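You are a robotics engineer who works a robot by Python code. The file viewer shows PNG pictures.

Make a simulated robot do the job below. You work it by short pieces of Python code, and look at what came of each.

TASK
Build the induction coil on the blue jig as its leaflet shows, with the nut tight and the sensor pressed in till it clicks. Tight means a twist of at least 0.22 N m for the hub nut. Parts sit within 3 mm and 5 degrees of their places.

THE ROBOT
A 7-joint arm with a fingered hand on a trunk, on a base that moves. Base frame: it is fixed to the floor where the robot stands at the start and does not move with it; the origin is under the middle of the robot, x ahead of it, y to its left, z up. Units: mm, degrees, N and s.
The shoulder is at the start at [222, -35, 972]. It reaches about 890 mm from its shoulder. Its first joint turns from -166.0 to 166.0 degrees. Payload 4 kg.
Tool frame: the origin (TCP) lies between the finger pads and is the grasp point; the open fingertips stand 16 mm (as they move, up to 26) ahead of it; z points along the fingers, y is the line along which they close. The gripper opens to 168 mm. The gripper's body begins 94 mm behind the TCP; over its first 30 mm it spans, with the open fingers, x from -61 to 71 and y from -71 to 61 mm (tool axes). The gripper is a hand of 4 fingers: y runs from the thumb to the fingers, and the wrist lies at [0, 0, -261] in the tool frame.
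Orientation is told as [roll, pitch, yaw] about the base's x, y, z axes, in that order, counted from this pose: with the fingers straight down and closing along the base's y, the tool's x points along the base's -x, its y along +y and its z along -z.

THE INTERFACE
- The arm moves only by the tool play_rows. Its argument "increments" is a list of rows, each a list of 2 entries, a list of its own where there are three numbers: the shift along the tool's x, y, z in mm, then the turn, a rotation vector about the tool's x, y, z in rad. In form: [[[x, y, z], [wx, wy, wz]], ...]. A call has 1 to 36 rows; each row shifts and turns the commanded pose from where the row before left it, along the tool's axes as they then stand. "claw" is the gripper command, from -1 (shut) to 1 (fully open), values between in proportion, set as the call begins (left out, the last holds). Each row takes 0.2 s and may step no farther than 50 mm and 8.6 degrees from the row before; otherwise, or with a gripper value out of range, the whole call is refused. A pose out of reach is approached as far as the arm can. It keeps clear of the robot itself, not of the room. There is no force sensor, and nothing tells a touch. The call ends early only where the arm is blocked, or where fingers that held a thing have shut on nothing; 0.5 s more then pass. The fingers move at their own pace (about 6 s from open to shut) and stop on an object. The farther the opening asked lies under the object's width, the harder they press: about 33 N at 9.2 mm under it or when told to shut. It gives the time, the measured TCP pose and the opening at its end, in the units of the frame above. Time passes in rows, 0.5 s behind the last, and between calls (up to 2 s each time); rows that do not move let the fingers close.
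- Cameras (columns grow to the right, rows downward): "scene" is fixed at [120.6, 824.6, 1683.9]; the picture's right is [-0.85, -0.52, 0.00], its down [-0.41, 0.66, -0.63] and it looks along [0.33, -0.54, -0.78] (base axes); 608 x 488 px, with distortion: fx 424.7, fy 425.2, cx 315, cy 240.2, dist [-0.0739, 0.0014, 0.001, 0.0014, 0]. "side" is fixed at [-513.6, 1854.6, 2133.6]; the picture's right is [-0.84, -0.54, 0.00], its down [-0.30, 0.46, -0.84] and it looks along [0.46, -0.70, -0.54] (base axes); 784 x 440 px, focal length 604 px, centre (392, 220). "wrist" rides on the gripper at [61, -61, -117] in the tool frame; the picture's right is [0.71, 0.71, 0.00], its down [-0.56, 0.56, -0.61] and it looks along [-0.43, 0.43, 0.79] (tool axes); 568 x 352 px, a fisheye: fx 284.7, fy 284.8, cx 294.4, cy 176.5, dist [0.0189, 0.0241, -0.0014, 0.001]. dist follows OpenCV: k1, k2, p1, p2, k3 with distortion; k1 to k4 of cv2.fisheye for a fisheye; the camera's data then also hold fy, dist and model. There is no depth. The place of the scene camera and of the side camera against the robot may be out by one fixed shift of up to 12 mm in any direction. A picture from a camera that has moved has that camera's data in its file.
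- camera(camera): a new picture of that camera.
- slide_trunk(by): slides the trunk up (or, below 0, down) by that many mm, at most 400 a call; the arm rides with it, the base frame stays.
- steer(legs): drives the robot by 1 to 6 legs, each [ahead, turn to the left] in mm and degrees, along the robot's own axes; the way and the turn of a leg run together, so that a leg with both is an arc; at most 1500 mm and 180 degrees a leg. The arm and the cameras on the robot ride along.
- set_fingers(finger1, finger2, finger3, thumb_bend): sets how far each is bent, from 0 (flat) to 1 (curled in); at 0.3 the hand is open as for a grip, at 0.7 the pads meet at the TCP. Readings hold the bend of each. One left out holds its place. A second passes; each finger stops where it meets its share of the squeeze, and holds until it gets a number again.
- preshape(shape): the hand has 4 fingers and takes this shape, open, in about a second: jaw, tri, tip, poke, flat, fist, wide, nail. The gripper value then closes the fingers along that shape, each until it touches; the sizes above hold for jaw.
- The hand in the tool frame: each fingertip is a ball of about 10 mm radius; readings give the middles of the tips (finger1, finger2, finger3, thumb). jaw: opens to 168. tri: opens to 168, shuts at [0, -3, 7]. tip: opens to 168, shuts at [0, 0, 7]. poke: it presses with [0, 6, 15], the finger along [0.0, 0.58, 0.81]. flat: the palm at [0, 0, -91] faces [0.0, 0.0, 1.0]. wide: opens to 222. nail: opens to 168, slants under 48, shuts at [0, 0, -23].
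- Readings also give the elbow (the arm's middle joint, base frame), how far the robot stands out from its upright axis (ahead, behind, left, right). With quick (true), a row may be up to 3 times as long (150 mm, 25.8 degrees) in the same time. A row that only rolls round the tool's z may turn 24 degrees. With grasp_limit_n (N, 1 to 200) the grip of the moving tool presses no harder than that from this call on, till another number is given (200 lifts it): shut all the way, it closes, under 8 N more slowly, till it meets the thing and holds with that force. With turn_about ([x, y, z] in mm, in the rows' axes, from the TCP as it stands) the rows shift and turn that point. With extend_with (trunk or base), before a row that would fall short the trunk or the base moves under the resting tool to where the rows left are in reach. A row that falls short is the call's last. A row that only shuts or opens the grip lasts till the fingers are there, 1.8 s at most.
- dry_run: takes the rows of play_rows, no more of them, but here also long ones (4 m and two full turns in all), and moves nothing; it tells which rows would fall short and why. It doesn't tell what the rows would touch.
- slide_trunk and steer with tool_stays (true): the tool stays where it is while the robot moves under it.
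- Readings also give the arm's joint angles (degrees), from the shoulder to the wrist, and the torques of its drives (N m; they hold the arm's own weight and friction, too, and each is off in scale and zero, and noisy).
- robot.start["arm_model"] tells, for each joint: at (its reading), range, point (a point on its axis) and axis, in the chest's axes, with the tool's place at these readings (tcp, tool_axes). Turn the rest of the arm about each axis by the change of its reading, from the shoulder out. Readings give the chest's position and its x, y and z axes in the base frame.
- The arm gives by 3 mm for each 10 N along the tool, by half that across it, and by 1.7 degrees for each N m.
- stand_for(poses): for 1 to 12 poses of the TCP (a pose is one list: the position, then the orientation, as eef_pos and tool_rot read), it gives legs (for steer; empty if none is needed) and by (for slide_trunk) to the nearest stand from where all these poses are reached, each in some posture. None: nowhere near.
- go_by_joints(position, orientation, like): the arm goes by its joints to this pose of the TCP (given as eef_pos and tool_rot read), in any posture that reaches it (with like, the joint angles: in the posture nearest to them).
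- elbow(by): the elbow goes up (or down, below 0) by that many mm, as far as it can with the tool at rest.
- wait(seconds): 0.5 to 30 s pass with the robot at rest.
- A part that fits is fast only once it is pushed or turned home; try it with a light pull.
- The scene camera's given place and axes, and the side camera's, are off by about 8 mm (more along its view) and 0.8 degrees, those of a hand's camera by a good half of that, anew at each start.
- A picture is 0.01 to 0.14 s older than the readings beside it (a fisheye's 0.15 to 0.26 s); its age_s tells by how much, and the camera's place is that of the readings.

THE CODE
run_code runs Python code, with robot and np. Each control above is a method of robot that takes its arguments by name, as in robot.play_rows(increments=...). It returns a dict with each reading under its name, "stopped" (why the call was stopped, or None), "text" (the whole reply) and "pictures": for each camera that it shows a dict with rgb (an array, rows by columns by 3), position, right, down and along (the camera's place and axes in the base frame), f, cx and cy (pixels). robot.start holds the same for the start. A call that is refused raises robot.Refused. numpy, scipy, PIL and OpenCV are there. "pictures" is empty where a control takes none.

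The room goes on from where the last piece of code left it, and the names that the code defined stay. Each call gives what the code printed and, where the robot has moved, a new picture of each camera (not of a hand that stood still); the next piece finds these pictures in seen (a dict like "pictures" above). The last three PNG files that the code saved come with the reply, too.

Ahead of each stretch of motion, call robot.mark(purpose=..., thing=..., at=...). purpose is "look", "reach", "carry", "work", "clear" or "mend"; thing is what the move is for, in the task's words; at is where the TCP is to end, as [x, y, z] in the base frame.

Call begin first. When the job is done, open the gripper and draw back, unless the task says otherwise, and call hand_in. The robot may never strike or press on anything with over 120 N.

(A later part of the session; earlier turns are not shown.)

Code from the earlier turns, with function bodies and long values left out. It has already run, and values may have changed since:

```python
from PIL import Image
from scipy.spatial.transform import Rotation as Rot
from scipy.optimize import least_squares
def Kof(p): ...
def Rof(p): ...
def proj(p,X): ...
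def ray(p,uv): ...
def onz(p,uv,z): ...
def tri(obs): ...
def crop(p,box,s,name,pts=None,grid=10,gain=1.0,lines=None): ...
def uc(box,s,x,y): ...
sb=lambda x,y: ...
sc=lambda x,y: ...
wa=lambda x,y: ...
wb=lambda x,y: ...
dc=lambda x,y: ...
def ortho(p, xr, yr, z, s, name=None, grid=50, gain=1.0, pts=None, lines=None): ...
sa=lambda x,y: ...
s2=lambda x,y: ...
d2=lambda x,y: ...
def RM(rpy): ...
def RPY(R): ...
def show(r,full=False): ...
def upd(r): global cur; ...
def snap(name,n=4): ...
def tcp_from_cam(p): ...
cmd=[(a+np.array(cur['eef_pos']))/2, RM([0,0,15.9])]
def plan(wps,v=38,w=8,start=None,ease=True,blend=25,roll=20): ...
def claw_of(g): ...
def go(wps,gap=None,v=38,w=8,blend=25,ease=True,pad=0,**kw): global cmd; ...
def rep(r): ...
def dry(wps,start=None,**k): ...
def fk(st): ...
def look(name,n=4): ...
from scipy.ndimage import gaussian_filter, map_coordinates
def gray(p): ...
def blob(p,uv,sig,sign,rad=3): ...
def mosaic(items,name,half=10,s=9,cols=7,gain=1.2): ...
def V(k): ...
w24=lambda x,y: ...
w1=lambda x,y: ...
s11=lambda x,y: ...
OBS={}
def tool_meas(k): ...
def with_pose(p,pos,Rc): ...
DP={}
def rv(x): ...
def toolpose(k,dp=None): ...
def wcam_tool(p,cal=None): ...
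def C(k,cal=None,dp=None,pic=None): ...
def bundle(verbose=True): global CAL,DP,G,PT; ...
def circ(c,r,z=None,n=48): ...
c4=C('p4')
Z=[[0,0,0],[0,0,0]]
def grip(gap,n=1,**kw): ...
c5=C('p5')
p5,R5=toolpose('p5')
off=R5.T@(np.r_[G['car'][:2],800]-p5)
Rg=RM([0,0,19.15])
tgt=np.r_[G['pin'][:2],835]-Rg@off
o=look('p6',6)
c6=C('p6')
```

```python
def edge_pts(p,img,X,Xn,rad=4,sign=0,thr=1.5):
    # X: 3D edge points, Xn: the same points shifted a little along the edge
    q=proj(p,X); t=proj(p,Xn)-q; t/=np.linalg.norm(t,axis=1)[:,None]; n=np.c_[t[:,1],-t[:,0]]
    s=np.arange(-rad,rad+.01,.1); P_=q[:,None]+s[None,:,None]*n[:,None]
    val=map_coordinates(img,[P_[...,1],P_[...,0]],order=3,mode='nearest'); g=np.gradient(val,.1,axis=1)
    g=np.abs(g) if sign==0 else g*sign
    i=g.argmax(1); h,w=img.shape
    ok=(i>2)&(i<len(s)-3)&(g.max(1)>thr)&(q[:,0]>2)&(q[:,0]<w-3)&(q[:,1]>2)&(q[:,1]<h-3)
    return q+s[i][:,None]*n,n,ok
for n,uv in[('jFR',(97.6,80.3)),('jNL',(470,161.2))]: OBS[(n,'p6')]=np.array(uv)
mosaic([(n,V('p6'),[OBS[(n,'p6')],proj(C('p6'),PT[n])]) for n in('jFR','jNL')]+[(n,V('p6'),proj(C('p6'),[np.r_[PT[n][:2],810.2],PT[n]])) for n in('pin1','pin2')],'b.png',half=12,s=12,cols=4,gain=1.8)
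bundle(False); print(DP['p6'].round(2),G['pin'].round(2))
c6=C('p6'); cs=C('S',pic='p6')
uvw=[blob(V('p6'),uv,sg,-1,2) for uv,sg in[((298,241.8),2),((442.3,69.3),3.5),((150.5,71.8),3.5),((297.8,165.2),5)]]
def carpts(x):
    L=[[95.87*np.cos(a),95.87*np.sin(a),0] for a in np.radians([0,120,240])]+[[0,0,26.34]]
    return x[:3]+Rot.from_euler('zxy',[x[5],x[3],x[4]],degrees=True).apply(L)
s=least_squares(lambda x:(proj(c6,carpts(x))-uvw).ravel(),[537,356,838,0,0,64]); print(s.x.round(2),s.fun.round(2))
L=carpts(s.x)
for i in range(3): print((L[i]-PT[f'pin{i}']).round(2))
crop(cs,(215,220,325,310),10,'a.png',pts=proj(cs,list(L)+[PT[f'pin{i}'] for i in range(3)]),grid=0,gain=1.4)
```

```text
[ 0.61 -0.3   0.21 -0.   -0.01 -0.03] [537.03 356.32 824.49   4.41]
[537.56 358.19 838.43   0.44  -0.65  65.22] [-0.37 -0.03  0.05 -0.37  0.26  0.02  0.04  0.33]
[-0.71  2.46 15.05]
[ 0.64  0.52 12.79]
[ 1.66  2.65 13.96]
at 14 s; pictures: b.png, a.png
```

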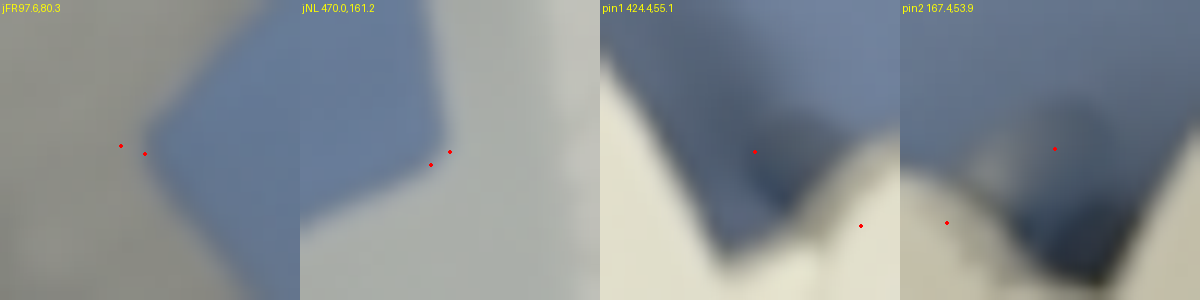

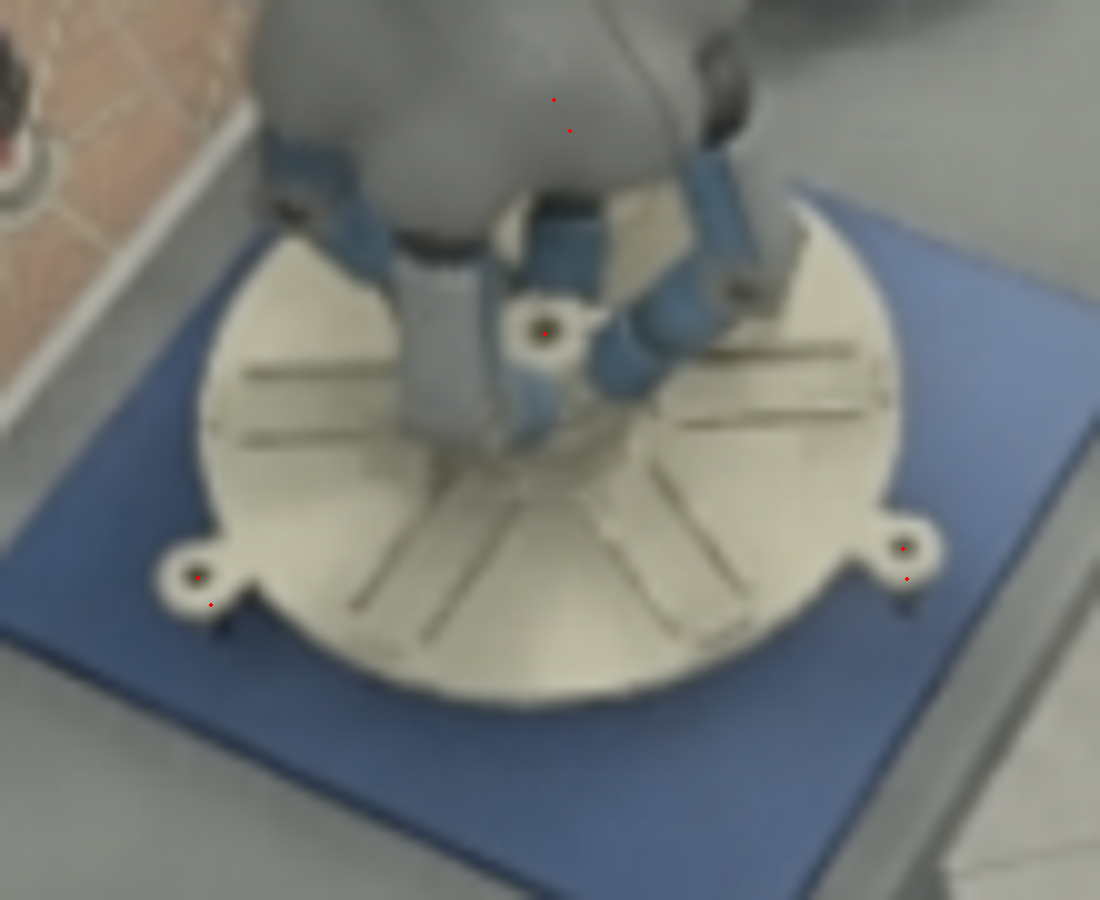

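```python
for z in(810,811,812,813):
    a=onz(c6,[(427.3,55.5),(167.2,53.9)],z); print(z,a.round(2),np.linalg.norm(a[0]-a[1]))
print(PT['pin1'],PT['pin2'],L)
ims=[]
for n,uv in(('pin1',(427,55)),('pin2',(167,54))):
    P_=PT[n]
    ims.append(crop(c6,(uv[0]-22,uv[1]-15,uv[0]+22,uv[1]+25),14,None,grid=0,gain=2,lines=[proj(c6,circ(P_,2.5,811)),proj(c6,circ(P_,2.5,824.5))]))
M=Image.new('RGB',(ims[0].width*2,ims[0].height)); M.paste(ims[0],(0,0)); M.paste(ims[1],(ims[0].width,0)); M.save('a.png')
j=G['jig']; print(j)
cs_=[PT[n] for n in('jFR','jFL','jNL','jNR','jFR')]
crop(c6,(80,0,490,260),3.3,'b.png',grid=0,gain=1.5,lines=[proj(c6,np.linspace(cs_[i],cs_[i+1],40)) for i in range(4)])
```

```text
810 [[440.19 349.7  810.  ]
 [592.48 276.56 810.  ]] 168.9427381523182
811 [[440.53 349.29 811.  ]
 [591.96 276.57 811.  ]] 167.98480393452775
812 [[440.87 348.88 812.  ]
 [591.43 276.58 812.  ]] 167.0268697167373
813 [[441.21 348.48 813.  ]
 [590.91 276.58 813.  ]] 166.06893549894687
[441.45450584 348.9525875  824.48975632] [591.20104708 277.22471573 824.48975632] [[577.73679756 445.23065208 839.54331937]
 [442.09898211 349.46829457 837.27956084]
 [592.85775533 279.8724333  838.45390771]
 [537.26667884 357.98970823 864.763147  ]]
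[536.48296692 356.2121491  810.2367153  104.3976238  109.23577519   4.33865382]
at 14 s; pictures: a.png, b.png
```

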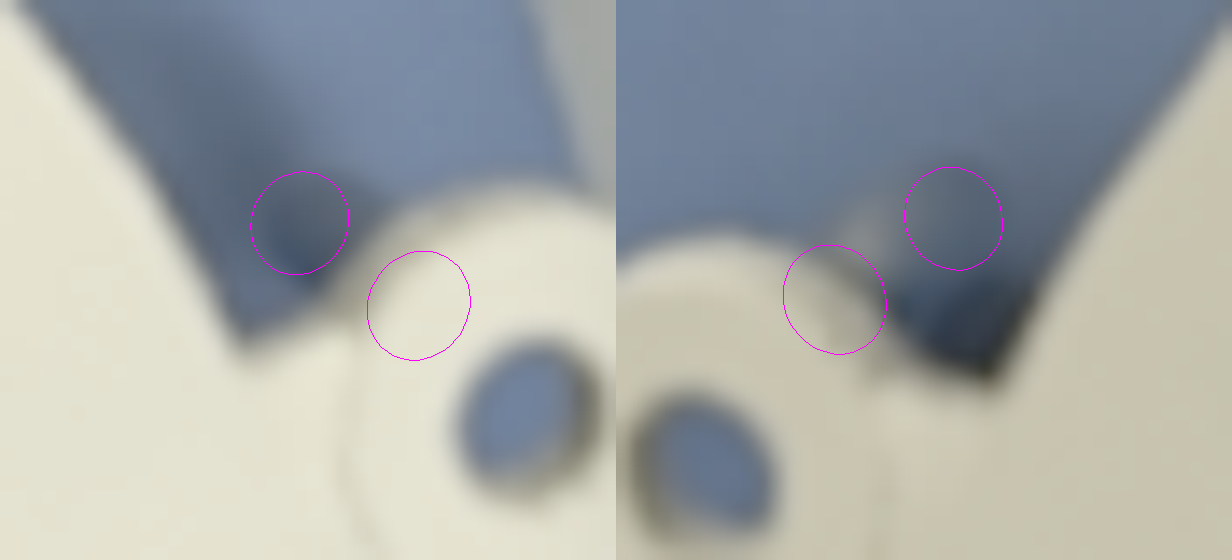

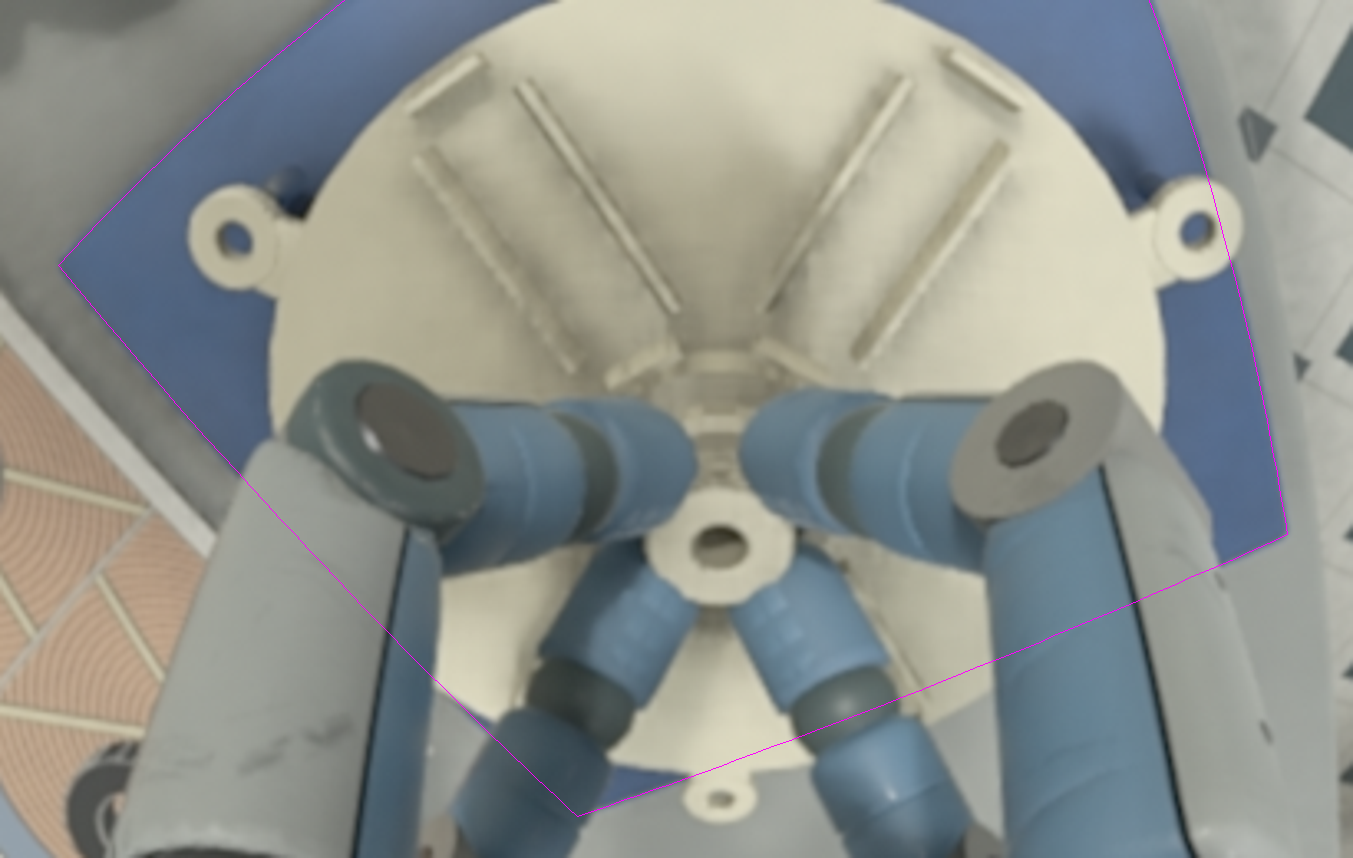

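```python
def retarget(pc,Rc,pg,Rg):
    # tool command that takes a held thing from pose (pc,Rc) to (pg,Rg)
    D=Rg@Rc.T; return np.array(pg)+D@(cmd[0]-np.array(pc)),D@cmd[1]
x=s.x; Rc=Rot.from_euler('zxy',[x[5],x[3],x[4]],degrees=True).as_matrix()
pg,Rg=retarget(x[:3],Rc,[536.8,356.1,832],rv([0,0,64.35])); print(pg,RPY(Rg))
go([(pg,Rg),(pg-[0,0,9.5],None)],v=3.5,blend=0)
o=look('p7',4)
c7=C('p7')
crop(o['wrist'],(100,0,490,260),3.4,'a.png',grid=0)
crop(o['scene'],(215,220,325,310),10,'b.png',grid=0,gain=1.4)
```

```text
[538.36502404 354.72903668 860.33693511] [-0.20001129  0.75527931 18.27612469]
t 16.2 cmd [538.4 354.7 850.8] [-0.2   0.76 18.28] | eef [538.5 356.4 850.7] [-0.1  0.9 18.4] | 
   gap 20.4 bend [0.66 0.66 0.67 0.65] tips [[19.3, 0.1, 6.0], [0.0, 17.9, 5.8], [-17.0, 0.2, 6.2], [0.5, -16.1, 5.0]] 
   q [-35.9, 17.1, -1.0, 142.8, -0.3, 39.0, -73.6] tau [0.08, 0.32, -8.45, -7.04, 0.07, -0.1, -0.13] chest z 1052.4 STOP None
   p7 cam [539.8 355.9 851.3] [-0.06  0.99 18.38] fk [539.  356.8 851.8] [-0.01  0.83 18.48]
at 16 s; pictures: scene, wrist, side, a.png, b.png
```

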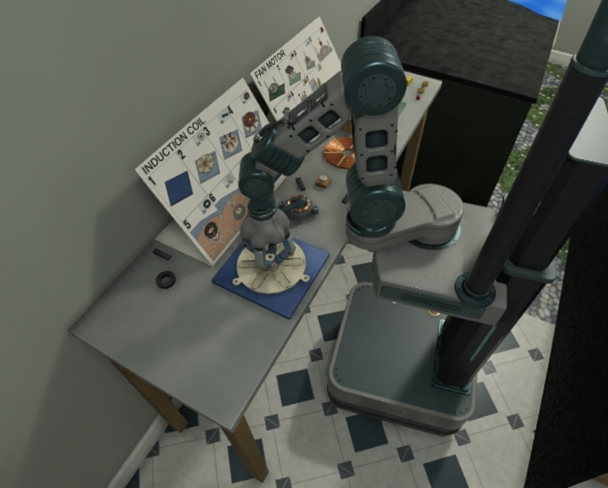

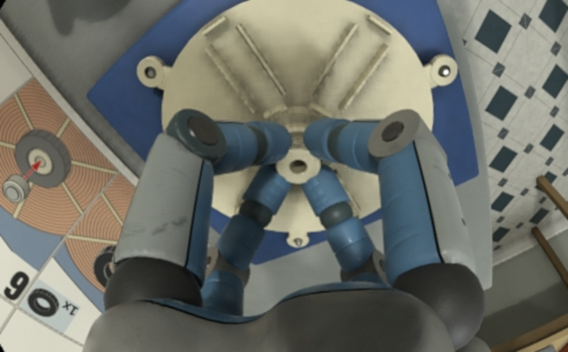

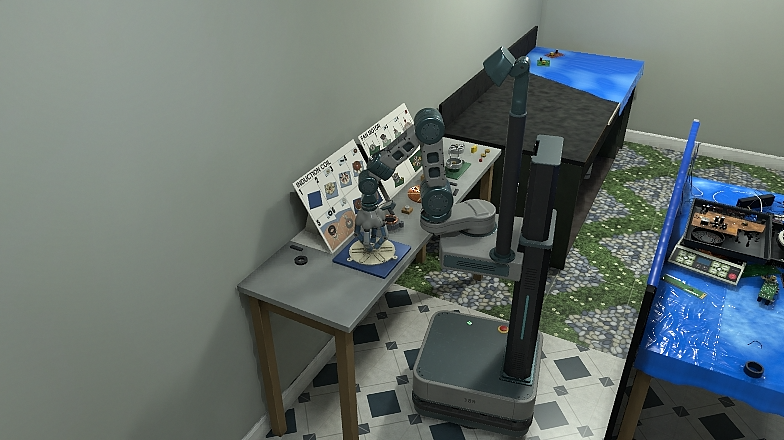

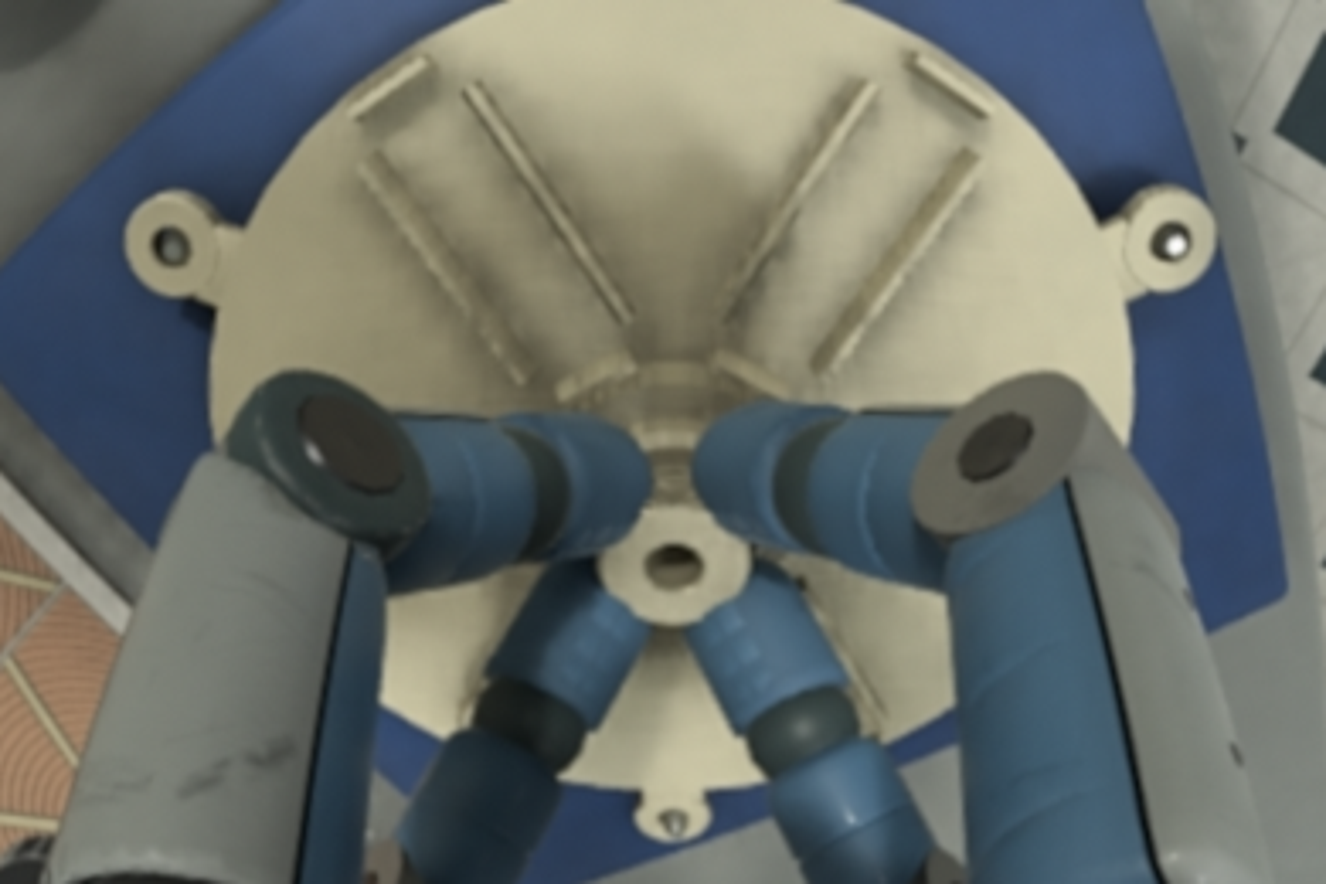

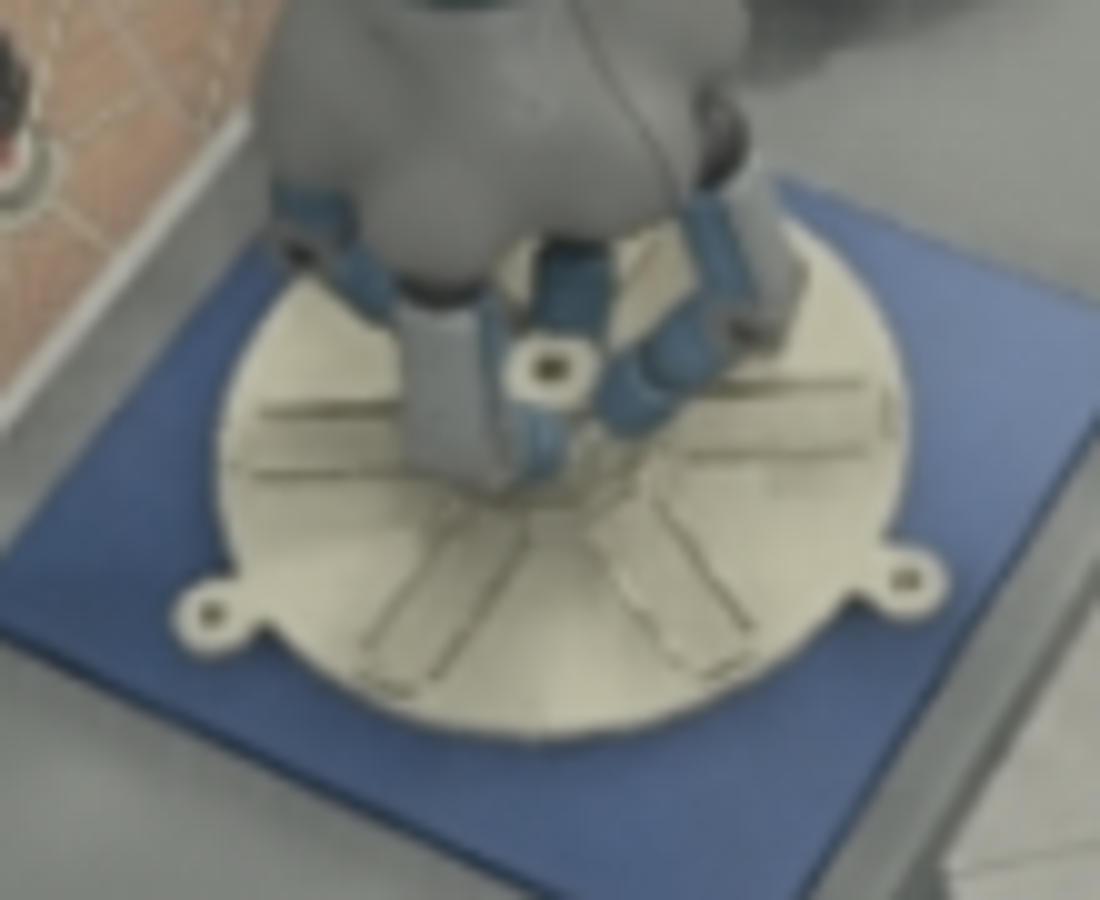

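```python
go([(cmd[0]+[0,0,-11.5],None)],v=4)
o=look('p8',4)
crop(o['wrist'],(100,0,490,260),3.4,'a.png',grid=0)
```

```text
t 17.5 cmd [538.4 354.7 839.3] [-0.2   0.76 18.28] | eef [537.8 356.6 844.7] [ 0.   0.8 18.4] | 
   gap 20.3 bend [0.65 0.66 0.67 0.65] tips [[19.3, 0.1, 6.0], [0.0, 17.9, 5.8], [-16.5, -0.4, 6.0], [0.5, -16.1, 5.0]] 
   q [-35.8, 16.9, 0.3, 143.2, -0.3, 37.2, -73.5] tau [0.62, 0.33, -5.36, -5.63, 0.12, -1.05, -0.12] chest z 1052.5 STOP None
   p8 cam [538.3 355.6 845.5] [ 0.03  0.81 18.45] fk [538.6 356.8 845.5] [ 0.05  0.69 18.47]
at 17 s; pictures: scene, wrist, side, a.png
```

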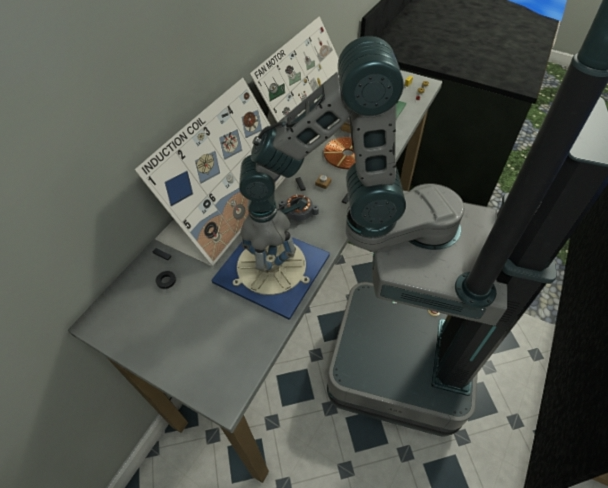

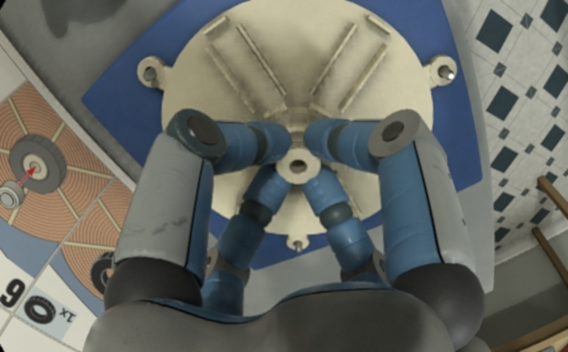

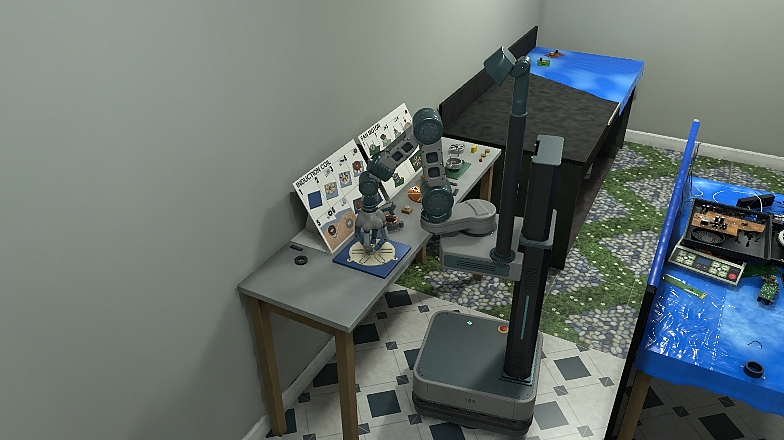

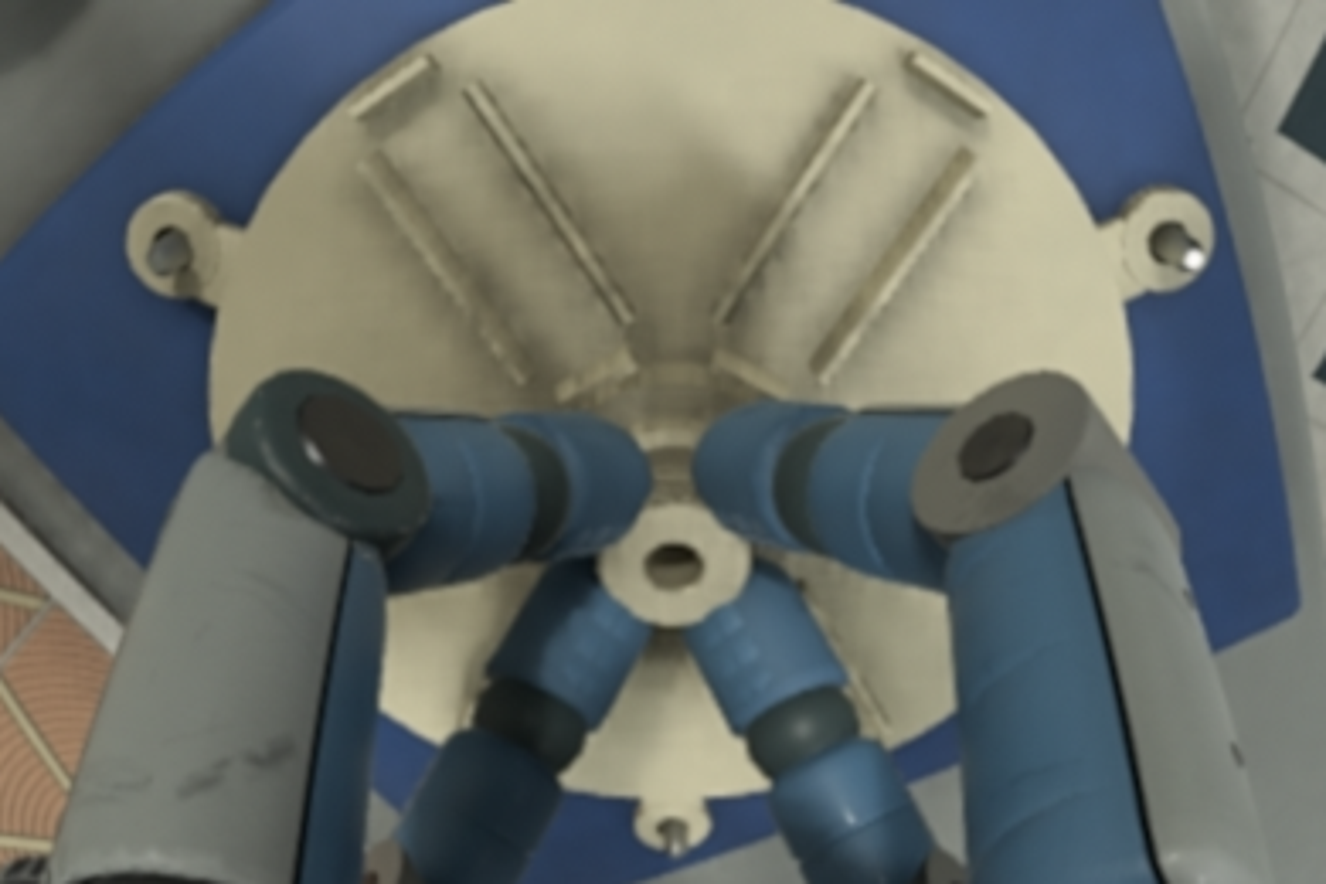

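```python
c8=C('p8'); c3=C('p3'); c4=C('p4')
def jl(c,z): 
    cs_=[np.r_[PT[n][:2],z] for n in('jFR','jFL','jNL','jNR','jFR')]
    return [proj(c,np.linspace(cs_[i],cs_[i+1],40)) for i in range(4)]
a=crop(c3,(100,0,160,90),10,None,grid=0,gain=1.5,lines=jl(c3,810)+jl(c3,800))
b=crop(c4,(10,30,130,210),5,None,grid=0,gain=1.5,lines=jl(c4,810)+jl(c4,800))
def hcat(ims,name):
    M=Image.new('RGB',(sum(i.width for i in ims),max(i.height for i in ims))); x=0
    for i in ims: M.paste(i,(x,0)); x+=i.width
    M.save(name)
hcat([a,b],'a.png')
cd=C('D',pic='p8')
crop(cd,(325,225,420,285),13,'b.png',grid=0,gain=1.3)
# carrier rim in wrist pictures
def rimfit(k,x0,rad=85,zoff=0):
    c=C(k); img=np.asarray(c['rgb'],float); img=img[...,0]
    x=np.array(x0,float); A=np.radians(np.arange(0,360,2.))
    def pts(x,A): return x[:3]+Rot.from_euler('xy',x[3:5],degrees=True).apply(np.c_[rad*np.cos(A),rad*np.sin(A),0*A])
    for it in range(3):
        e,n,ok=edge_pts(c,img,pts(x,A),pts(x,A+.01),rad=4,thr=10)
        s=least_squares(lambda x:np.r_[((proj(c,pts(x,A))-e)*n).sum(1)[ok],x[3:5]*3],x,loss='cauchy',f_scale=.3); x=s.x
    return x.round(2),ok.sum(),np.median(np.abs(s.fun)).round(2)
print(rimfit('p3',[536.2,609.8,803,0,0]));print(rimfit('p4',[536.2,609.8,803,0,0]));print(rimfit('p6',[537.5,358,838.5,0,0]));print(rimfit('p8',[537,356,816,0,0]))
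```

```text
(array([536.08, 610.03, 803.2 ,   0.  ,   0.01]), np.int64(101), np.float64(0.1))
(array([536.31, 610.26, 802.94,  -0.14,   0.06]), np.int64(89), np.float64(0.12))
(array([537.76, 358.64, 839.12,   0.05,  -0.83]), np.int64(91), np.float64(0.11))
(array([536.98, 357.3 , 817.43,  -0.12,  -0.06]), np.int64(88), np.float64(0.1))
at 17 s; pictures: a.png, b.png
```

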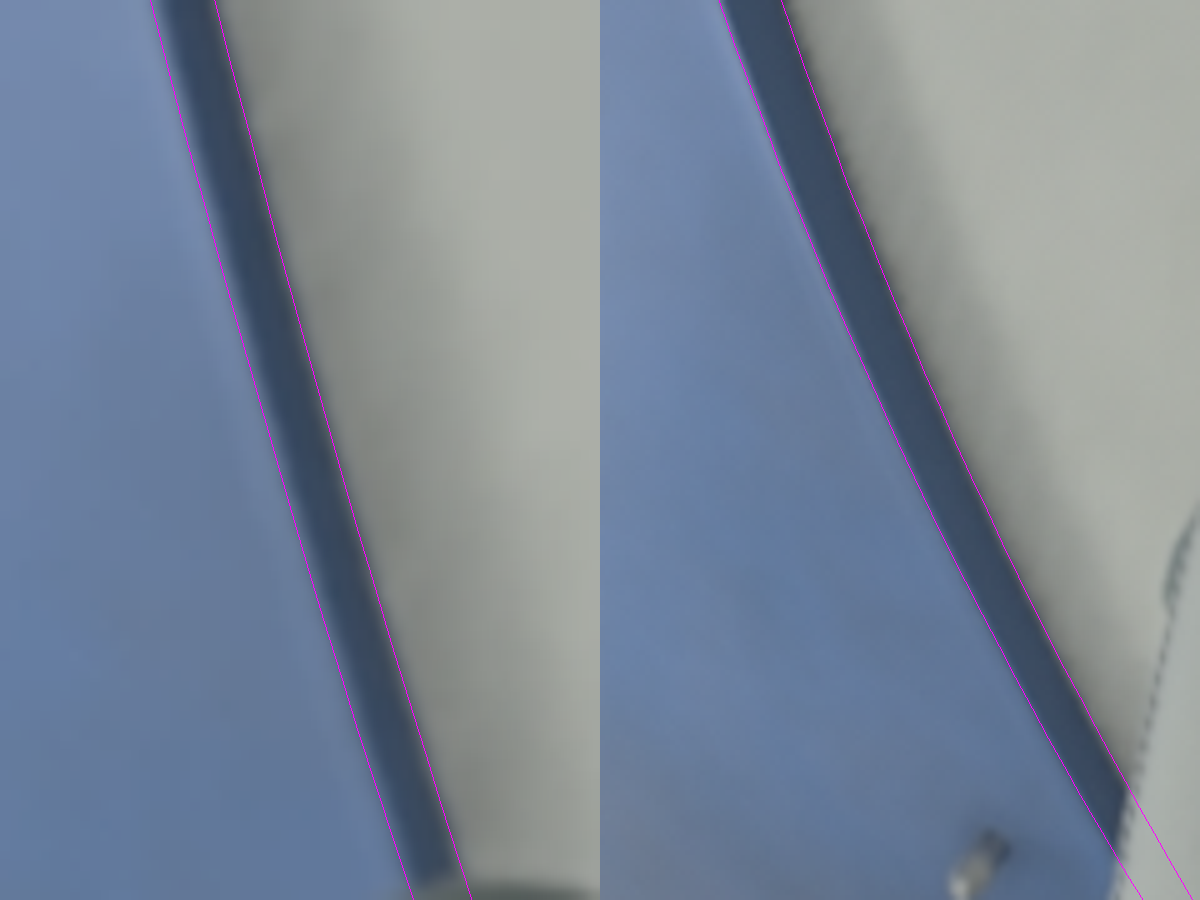

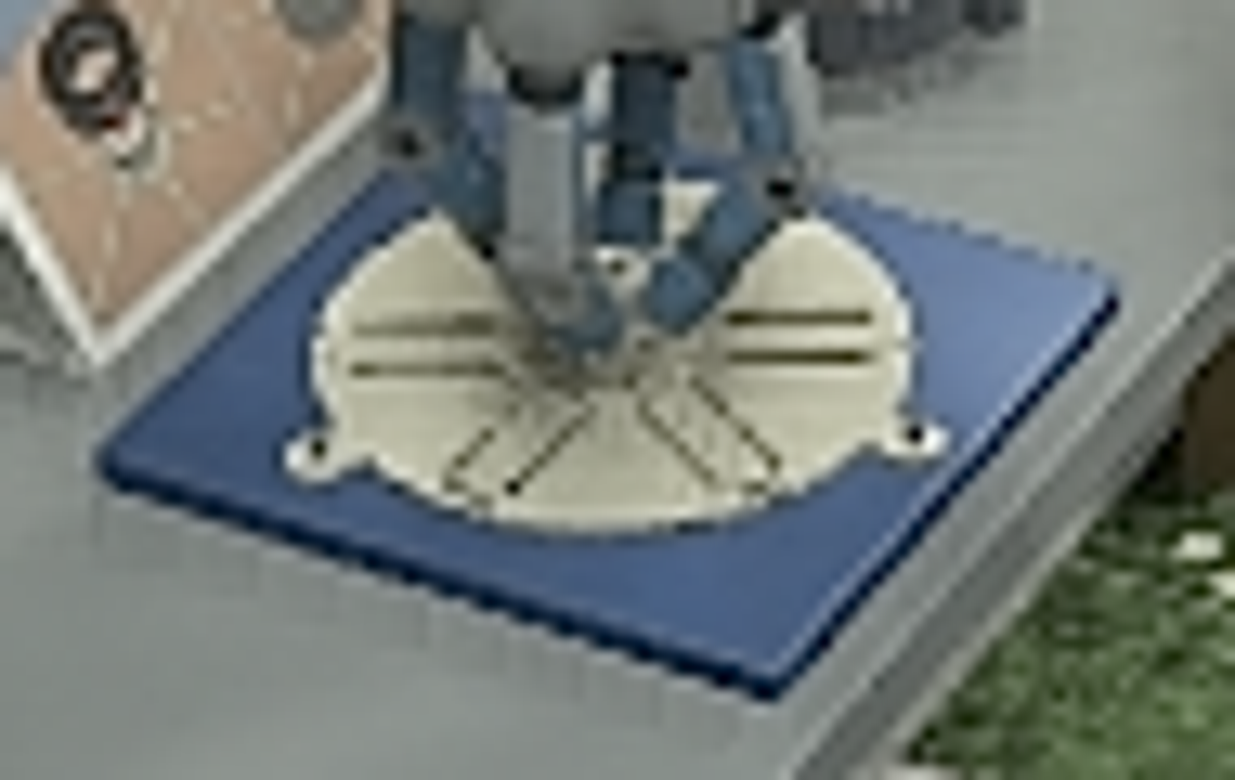

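```python
def rimfit2(cams,x0,rad=85,fixz=False,ch=0,thr=10,srch=3,A=None):
    x=np.array(x0,float); A=np.radians(np.arange(0,360,2.)) if A is None else np.radians(A)
    pts=lambda x,A:x[:3]+np.c_[rad*np.cos(A),rad*np.sin(A),0*A]
    for it in range(3):
        E=[edge_pts(c,np.asarray(c['rgb'],float)[...,ch] if isinstance(ch,int) else ch(np.asarray(c['rgb'],float)),pts(x,A),pts(x,A+.01),rad=srch,thr=thr) for c in cams]
        s=least_squares(lambda x:np.concatenate([((proj(c,pts(x,A))-e)*n).sum(1)[ok] for c,(e,n,ok) in zip(cams,E)]+[[(x[2]-x0[2])*(100 if fixz else 0)]]),x,loss='cauchy',f_scale=.3); x=s.x
    return x.round(2),sum(e[2].sum() for e in E),np.median(np.abs(s.fun)).round(2)
for k in 'SD':
    print(k,'table',rimfit2([C(k)],[536,610,803],fixz=True))
    for z in(813,817): print(k,z,rimfit2([C(k,pic='p8')],[537,356,z],fixz=True))
def jigfit(c,x0,free_z=True,dims=None):
    x=np.array(x0,float); im=np.asarray(c['rgb'],float); img=im[...,2]-im[...,0]
    t=np.linspace(-.92,.92,40)
    def pts(x,d=0):
        a,b=(x[4],x[5]) if dims is None else dims; T=t+d; out=[]
        cl=rv([0,0,-x[3]])@(c['position']-x[:3])
        for L,vis in((np.c_[a+0*t,b*T],cl[0]>a),(np.c_[-a*T,b+0*t],cl[1]>b),(np.c_[-a+0*t,-b*T],cl[0]<-a),(np.c_[a*T,-b+0*t],cl[1]<-b)):
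            out.append(np.c_[L,np.full(len(t),-10. if vis else 0)])
        return x[:3]+np.concatenate(out)@rv([0,0,x[3]]).T
    for it in range(3):
        e,n,ok=edge_pts(c,img,pts(x),pts(x,.01),rad=4,thr=4)
        s=least_squares(lambda x:np.r_[((proj(c,pts(x))-e)*n).sum(1)[ok],(x[2]-x0[2])*(0 if free_z else 100),(x[4:]-x0[4:])*1e-3],x,loss='cauchy',f_scale=.3); x=s.x
    return x.round(2),ok.reshape(4,-1).sum(1),np.median(np.abs(s.fun)).round(2)
x0=np.array([536.8,356.2,810,4.3,109,104.4])
for k in('S','D','p2'): print(k,jigfit(C(k),x0,False))
dims=jigfit(C('S'),x0,False)[0][4:]
for k in('p1','p2','p3','p6','p7','p8'): print(k,jigfit(C(k),x0,True,dims))
```

```text
S table (array([535.99, 610.04, 803.  ]), np.int64(170), np.float64(0.1))
S 813 (array([538.65, 354.89, 813.  ]), np.int64(142), np.float64(0.21))
S 817 (array([536.98, 356.72, 817.  ]), np.int64(142), np.float64(0.1))
D table (array([535.79, 610.05, 803.  ]), np.int64(174), np.float64(0.1))
D 813 (array([540.13, 352.08, 813.  ]), np.int64(163), np.float64(0.2))
D 817 (array([537.04, 356.58, 817.  ]), np.int64(163), np.float64(0.2))
S (array([537.6 , 355.18, 810.  ,   4.32, 108.93, 103.55]), array([40, 40, 40, 40]), np.float64(0.09))
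D (array([539.12, 352.6 , 810.  ,   4.28, 108.29, 102.8 ]), array([40, 40, 40, 40]), np.float64(0.1))
p2 (array([537.07, 356.43, 810.  ,   4.35, 110.13, 105.23]), array([40, 29, 13, 26]), np.float64(0.09))
p1 (array([537.07, 356.5 , 810.64,   4.52, 109.  , 104.4 ]), array([40, 13,  5, 40]), np.float64(0.11))
p2 (array([535.5 , 355.52, 814.21,   4.3 , 109.  , 104.4 ]), array([40, 29, 12, 26]), np.float64(0.11))
p3 (array([536.42, 358.13, 812.4 ,   3.93, 109.  , 104.4 ]), array([21, 22, 13, 26]), np.float64(0.1))
p6 (array([536.18, 355.28, 812.25,   4.12, 109.  , 104.4 ]), array([20, 11, 24, 16]), np.float64(0.1))
p7 (array([536.69, 356.61, 812.55,   4.13, 109.  , 104.4 ]), array([16, 20, 27, 17]), np.float64(0.18))
p8 (array([536.13, 356.72, 812.79,   4.16, 109.  , 104.4 ]), array([17, 20, 26, 18]), np.float64(0.14))
at 17 s; pictures: none, as the robot has not moved
```

```python
robot.mark(purpose='clear',thing='coil carrier',at=[530,320,915])
go([(cmd[0]+[0,0,4.5],None)],gap=50,v=2.5,pad=1)
go([([538,355,880],None),([530,320,915],[0,0,28])],v=30)
o=look('p9',6)
robot.mark(purpose='reach',thing='ferrite bar',at=[496,37,816])
r=upd(robot.preshape(shape='nail')); rep(r)
o=look('p10',6)
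crop(o['wrist'],(0,0,568,352),2.4,'a.png',grid=20)
```

```text
t 18.7 cmd [538.4 354.7 843.8] [-0.2   0.76 18.28] | eef [539.4 355.4 845.6] [-0.1  0.9 18.5] | 
   gap 52.9 bend [0.58 0.58 0.58 0.57] tips [[35.3, 0.1, 6.2], [0.0, 34.7, 5.5], [-35.1, -0.1, 6.0], [0.2, -35.5, 5.5]] 
   q [-35.6, 16.9, 0.2, 143.3, -0.2, 37.3, -73.7] tau [-0.11, 0.21, -7.45, -6.64, -0.01, -0.01, -0.08] chest z 1052.3 STOP None
t 20.0 cmd [530. 320. 915.] [ 0.  0. 28.] | eef [530.8 320.5 916.1] [ 0.4  0.  28.1] | 
   gap 52.7 bend [0.58 0.58 0.58 0.57] tips [[35.3, 0.1, 6.2], [0.0, 34.7, 5.5], [-33.5, -0.6, 6.5], [0.2, -35.5, 5.5]] 
   q [-32.3, 17.8, -18.9, 144.2, -0.5, 54.7, -87.3] tau [0.55, -0.1, -4.16, -8.38, 0.02, 0.03, -0.13] chest z 1052.7 STOP None
   p9 cam [530.6 321.1 915.3] [ 0.24 -0.05 28.1 ] fk [530.7 321.  915.7] [ 0.28  0.01 28.1 ]
t 20.9 cmd [530. 320. 915.] [ 0.  0. 28.] | eef [531.  320.7 915.8] [ 0.3  0.1 28.1] | 
   gap 167.2 bend [0.09 0.31 0.07 0.29] tips [[119.3, 0.4, -8.9], [0.0, 92.0, 7.5], [-121.1, 0.3, -10.2], [-0.6, -93.1, 7.0]] 
   q [-32.3, 17.7, -18.7, 144.0, -0.4, 54.8, -87.3] tau [0.13, 0.26, -4.02, -8.33, -0.07, -0.07, -0.11] chest z 1052.7 STOP None
   p10 cam [530.8 321.3 915. ] [ 0.2   0.07 28.09] fk [531.1 321.  915.8] [ 0.23  0.11 28.12]
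at 21 s; pictures: scene, wrist, side, a.png
```

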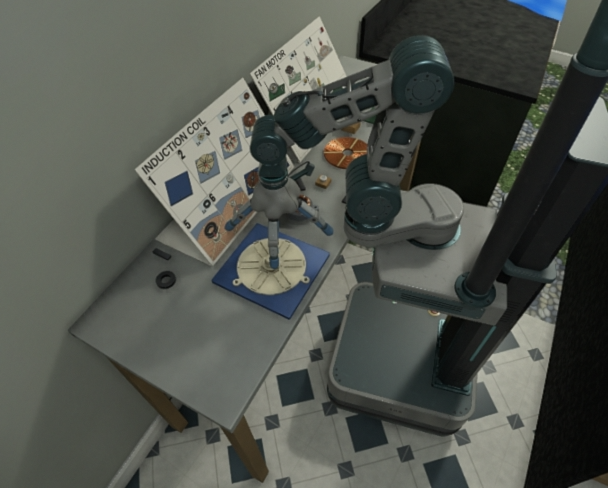

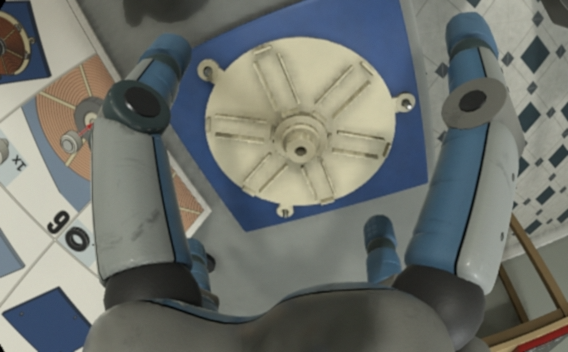

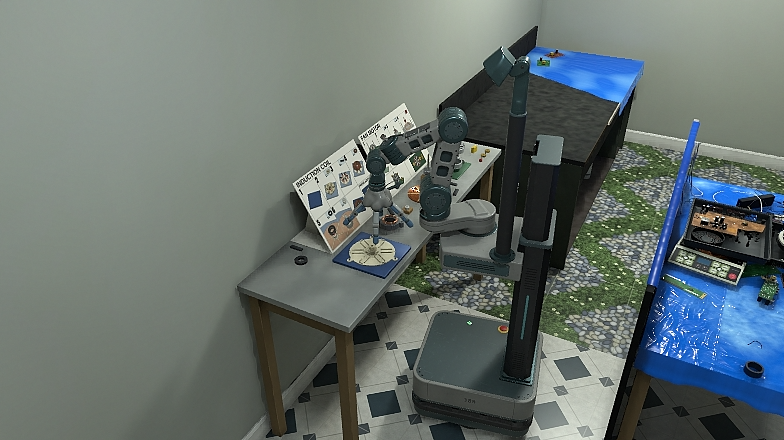

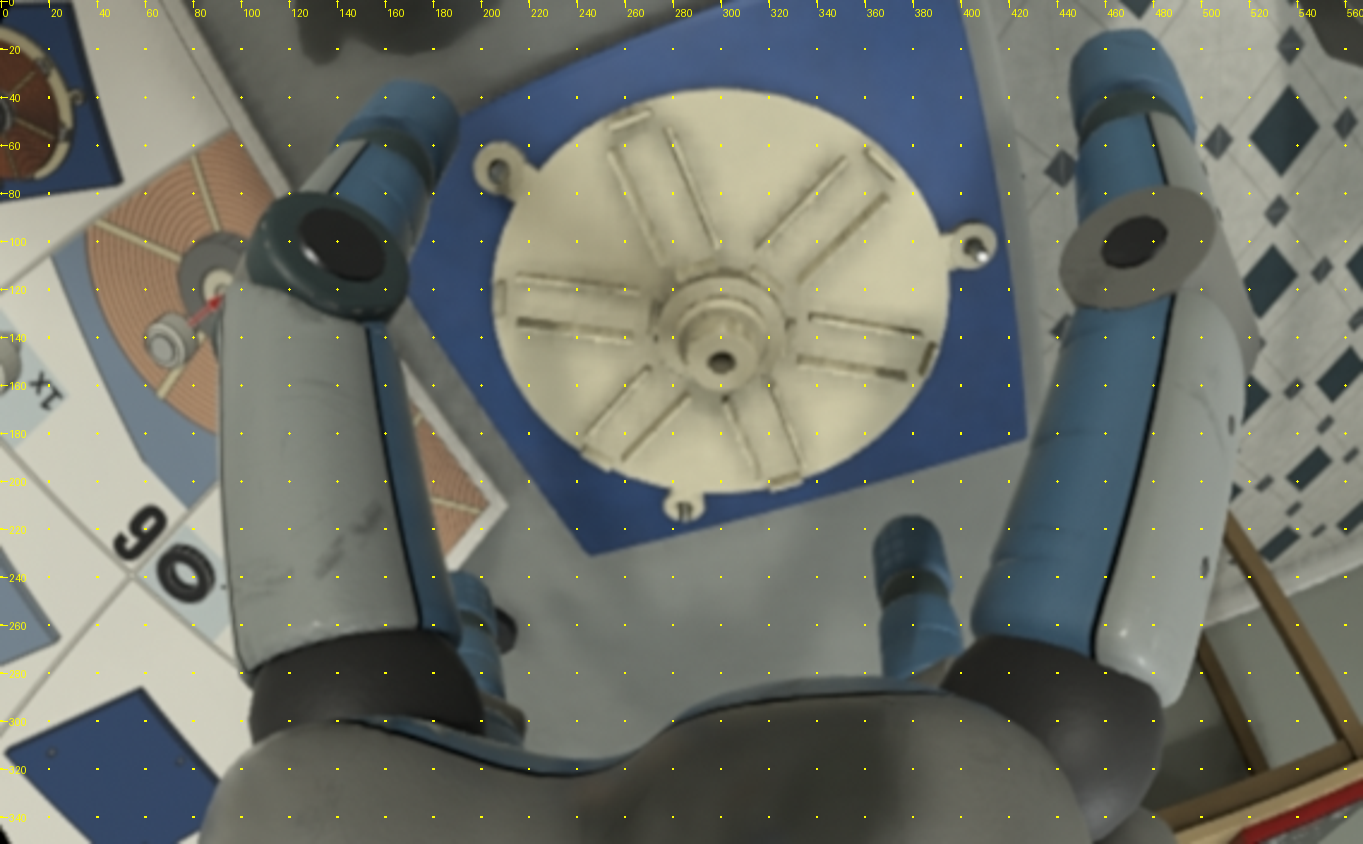

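```python
def barpts(x,L=53,W=15,H=5):
    P_=np.array([[sx*L/2,sy*W/2,z] for z in(0,H) for sx,sy in((1,1),(-1,1),(-1,-1),(1,-1))])
    Rm=rv([0,0,x[3]]) if len(x)==4 else Rot.from_euler('xyz',[x[4],x[5],x[3]],degrees=True).as_matrix()
    return np.array(x[:3])+P_@Rm.T
def barlines(c,x,**k):
    q=proj(c,barpts(x,**k)); return [q[[4,5,6,7,4]],q[[0,1,2,3,0]]]+[q[[i,i+4]] for i in range(4)]
from scipy.spatial import ConvexHull
DIM=[53,15,5]
def barfit(cams,x0,free=(0,1,3),dimfree=False,srch=3,mask=None,thr=3):
    x=np.r_[np.array(x0,float),np.zeros(6-len(x0)),DIM]; fr=list(free)+([6,7,8] if dimfree is True else list(dimfree) if dimfree else [])
    t=np.linspace(.12,.88,14)
    def sil(x,hv,d=0):
        B=barpts(x[:6],*x[6:]); return np.concatenate([B[a]+(t+d)[:,None]*(B[b]-B[a]) for a,b in zip(hv,np.roll(hv,-1)) if abs(a-b)!=4])
    for it in range(4):
        HV=[ConvexHull(proj(c,barpts(x[:6],*x[6:]))).vertices for c in cams]
        E=[list(edge_pts(c,gray(c),sil(x,h),sil(x,h,.01),rad=srch,sign=1,thr=thr)) for c,h in zip(cams,HV)]
        if mask is not None:
            for e in E: e[2]=e[2]&mask(e[0])
        def res(y):
            xx=x.copy(); xx[fr]=y
            return np.concatenate([((proj(c,sil(xx,h))-e)*n).sum(1)[ok] for c,h,(e,n,ok) in zip(cams,HV,E)])
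        s=least_squares(res,x[fr],loss='cauchy',f_scale=.4); x[fr]=s.x
    return x,sum(e[2].sum() for e in E),np.median(np.abs(s.fun))
cS,cD=C('S'),C('D')
BAR={}
for n,uv,a in [('A',sb(110,220),3),('B',sc(439,733),93),('C',sc(203,668),-40),('D',sc(646,499),105),('E',sc(613,426),0),('F',sc(497,279),100)]:
    X=onz(cS,uv,803); x,m,e=barfit([cS,cD],[X[0],X[1],800,a],srch=2.5); BAR[n]=x[:4]; print(n,X.round(1),x.round(1),m,round(e,2))
print(barfit([C('p0'),C('p1'),C('p2'),cS],BAR['C'],free=(0,1,2,3),dimfree=True))
print(barfit([C('p0'),cD,cS],BAR['B'],free=(0,1,2,3),dimfree=True))
ortho(cS,(380,900),(-550,250),803,1.7,'a.png',gain=1.3,lines=[barpts(b)[[0,1,2,3,0]] for b in BAR.values()])
ortho(cS,(620,920),(350,760),801,3,'b.png',gain=1.6,grid=20,lines=[barpts(b)[[0,1,2,3,0]] for b in BAR.values()])
for n,a,b in [('TL',sa(50,522),dc(62,268)),('TR',sa(590,62),dc(366,45)),('BR',sa(845,508),dc(528,358)),('BL',sa(437,1000),dc(262,615)),('shaft',sc(467,222),dc(743,121)),('rotor',sc(458,325),dc(741,200))]:
    print(n,tri([(cS,a),(cD,b)]))
print(tri([(cS,sa(437,997)),(C('p2'),w24(783,458)),(C('p1'),w1(482,937)),(C('p10'),w24(508,505))]))
print(tri([(cS,sa(845,508)),(C('p2'),w24(110,268)),(C('p0'),wb(203,443))]))
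crop(cD,(275,175,345,275),11,'c.png',gain=1.6,grid=0)
```

```text
A [804.9 470.8 803. ] [805.2 471.3 800.    4.1   0.    0.   53.   15.    5. ] 109 0.1
B [497.7  37.2 803. ] [497.1  37.5 800.   92.9   0.    0.   53.   15.    5. ] 112 0.1
C [642.1  63.2 803. ] [641.2  64.2 800.  -38.8   0.    0.   53.   15.    5. ] 112 0.1
D [ 487.2 -217.8  803. ] [ 487.4 -217.8  800.   103.2    0.     0.    53.    15.     5. ] 111 0.1
E [ 538.4 -275.3  803. ] [ 538.2 -276.1  800.     4.     0.     0.    53.    15.     5. ] 112 0.12
F [ 683.8 -386.5  803. ] [ 684.4 -386.4  800.   102.5    0.     0.    53.    15.     5. ] 112 0.1
(array([640.76373923,  65.44420122, 801.01527154, -38.90467722,   0.        ,   0.        ,  51.92484856,  15.33615041,   5.28350214]), np.int64(224), np.float64(0.09914862998473731))
(array([496.41272558,  38.79389526, 801.283739  ,  93.02866366,   0.        ,   0.        ,  52.03568347,  15.11769306,   4.85916394]), np.int64(168), np.float64(0.014992954927687058))
TL (array([ 817.3983321 ,  441.25777393, 1063.61345021]), [[-0.3, -0.2], [0.1, 0.2]])
TR (array([ 845.68941077,   25.87671079, 1066.55706228]), [[-0.2, -0.2], [0.1, 0.1]])
BR (array([696.10416422,  18.44983083, 811.02825501]), [[-0.4, -0.0], [0.3, 0.0]])
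BL (array([667.11294327, 429.92233479, 807.28239637]), [[0.1, 0.1], [-0.1, -0.0]])
shaft (array([ 647.07756063, -254.98802667,  930.09225144]), [[0.0, -0.0], [-0.0, 0.0]])
rotor (array([ 653.52681882, -266.72604185,  844.56405686]), [[0.0, -0.0], [-0.0, 0.0]])
(array([666.45658995, 429.01264483, 805.9960859 ]), [[0.7, 0.8], [-0.7, 0.6], [-0.0, 0.6], [-0.7, -0.1]])
(array([698.85503801,  11.56605726, 804.1347081 ]), [[0.2, 0.1], [0.1, 0.5], [-0.0, -0.0]])
at 21 s; pictures: a.png, b.png, c.png
```

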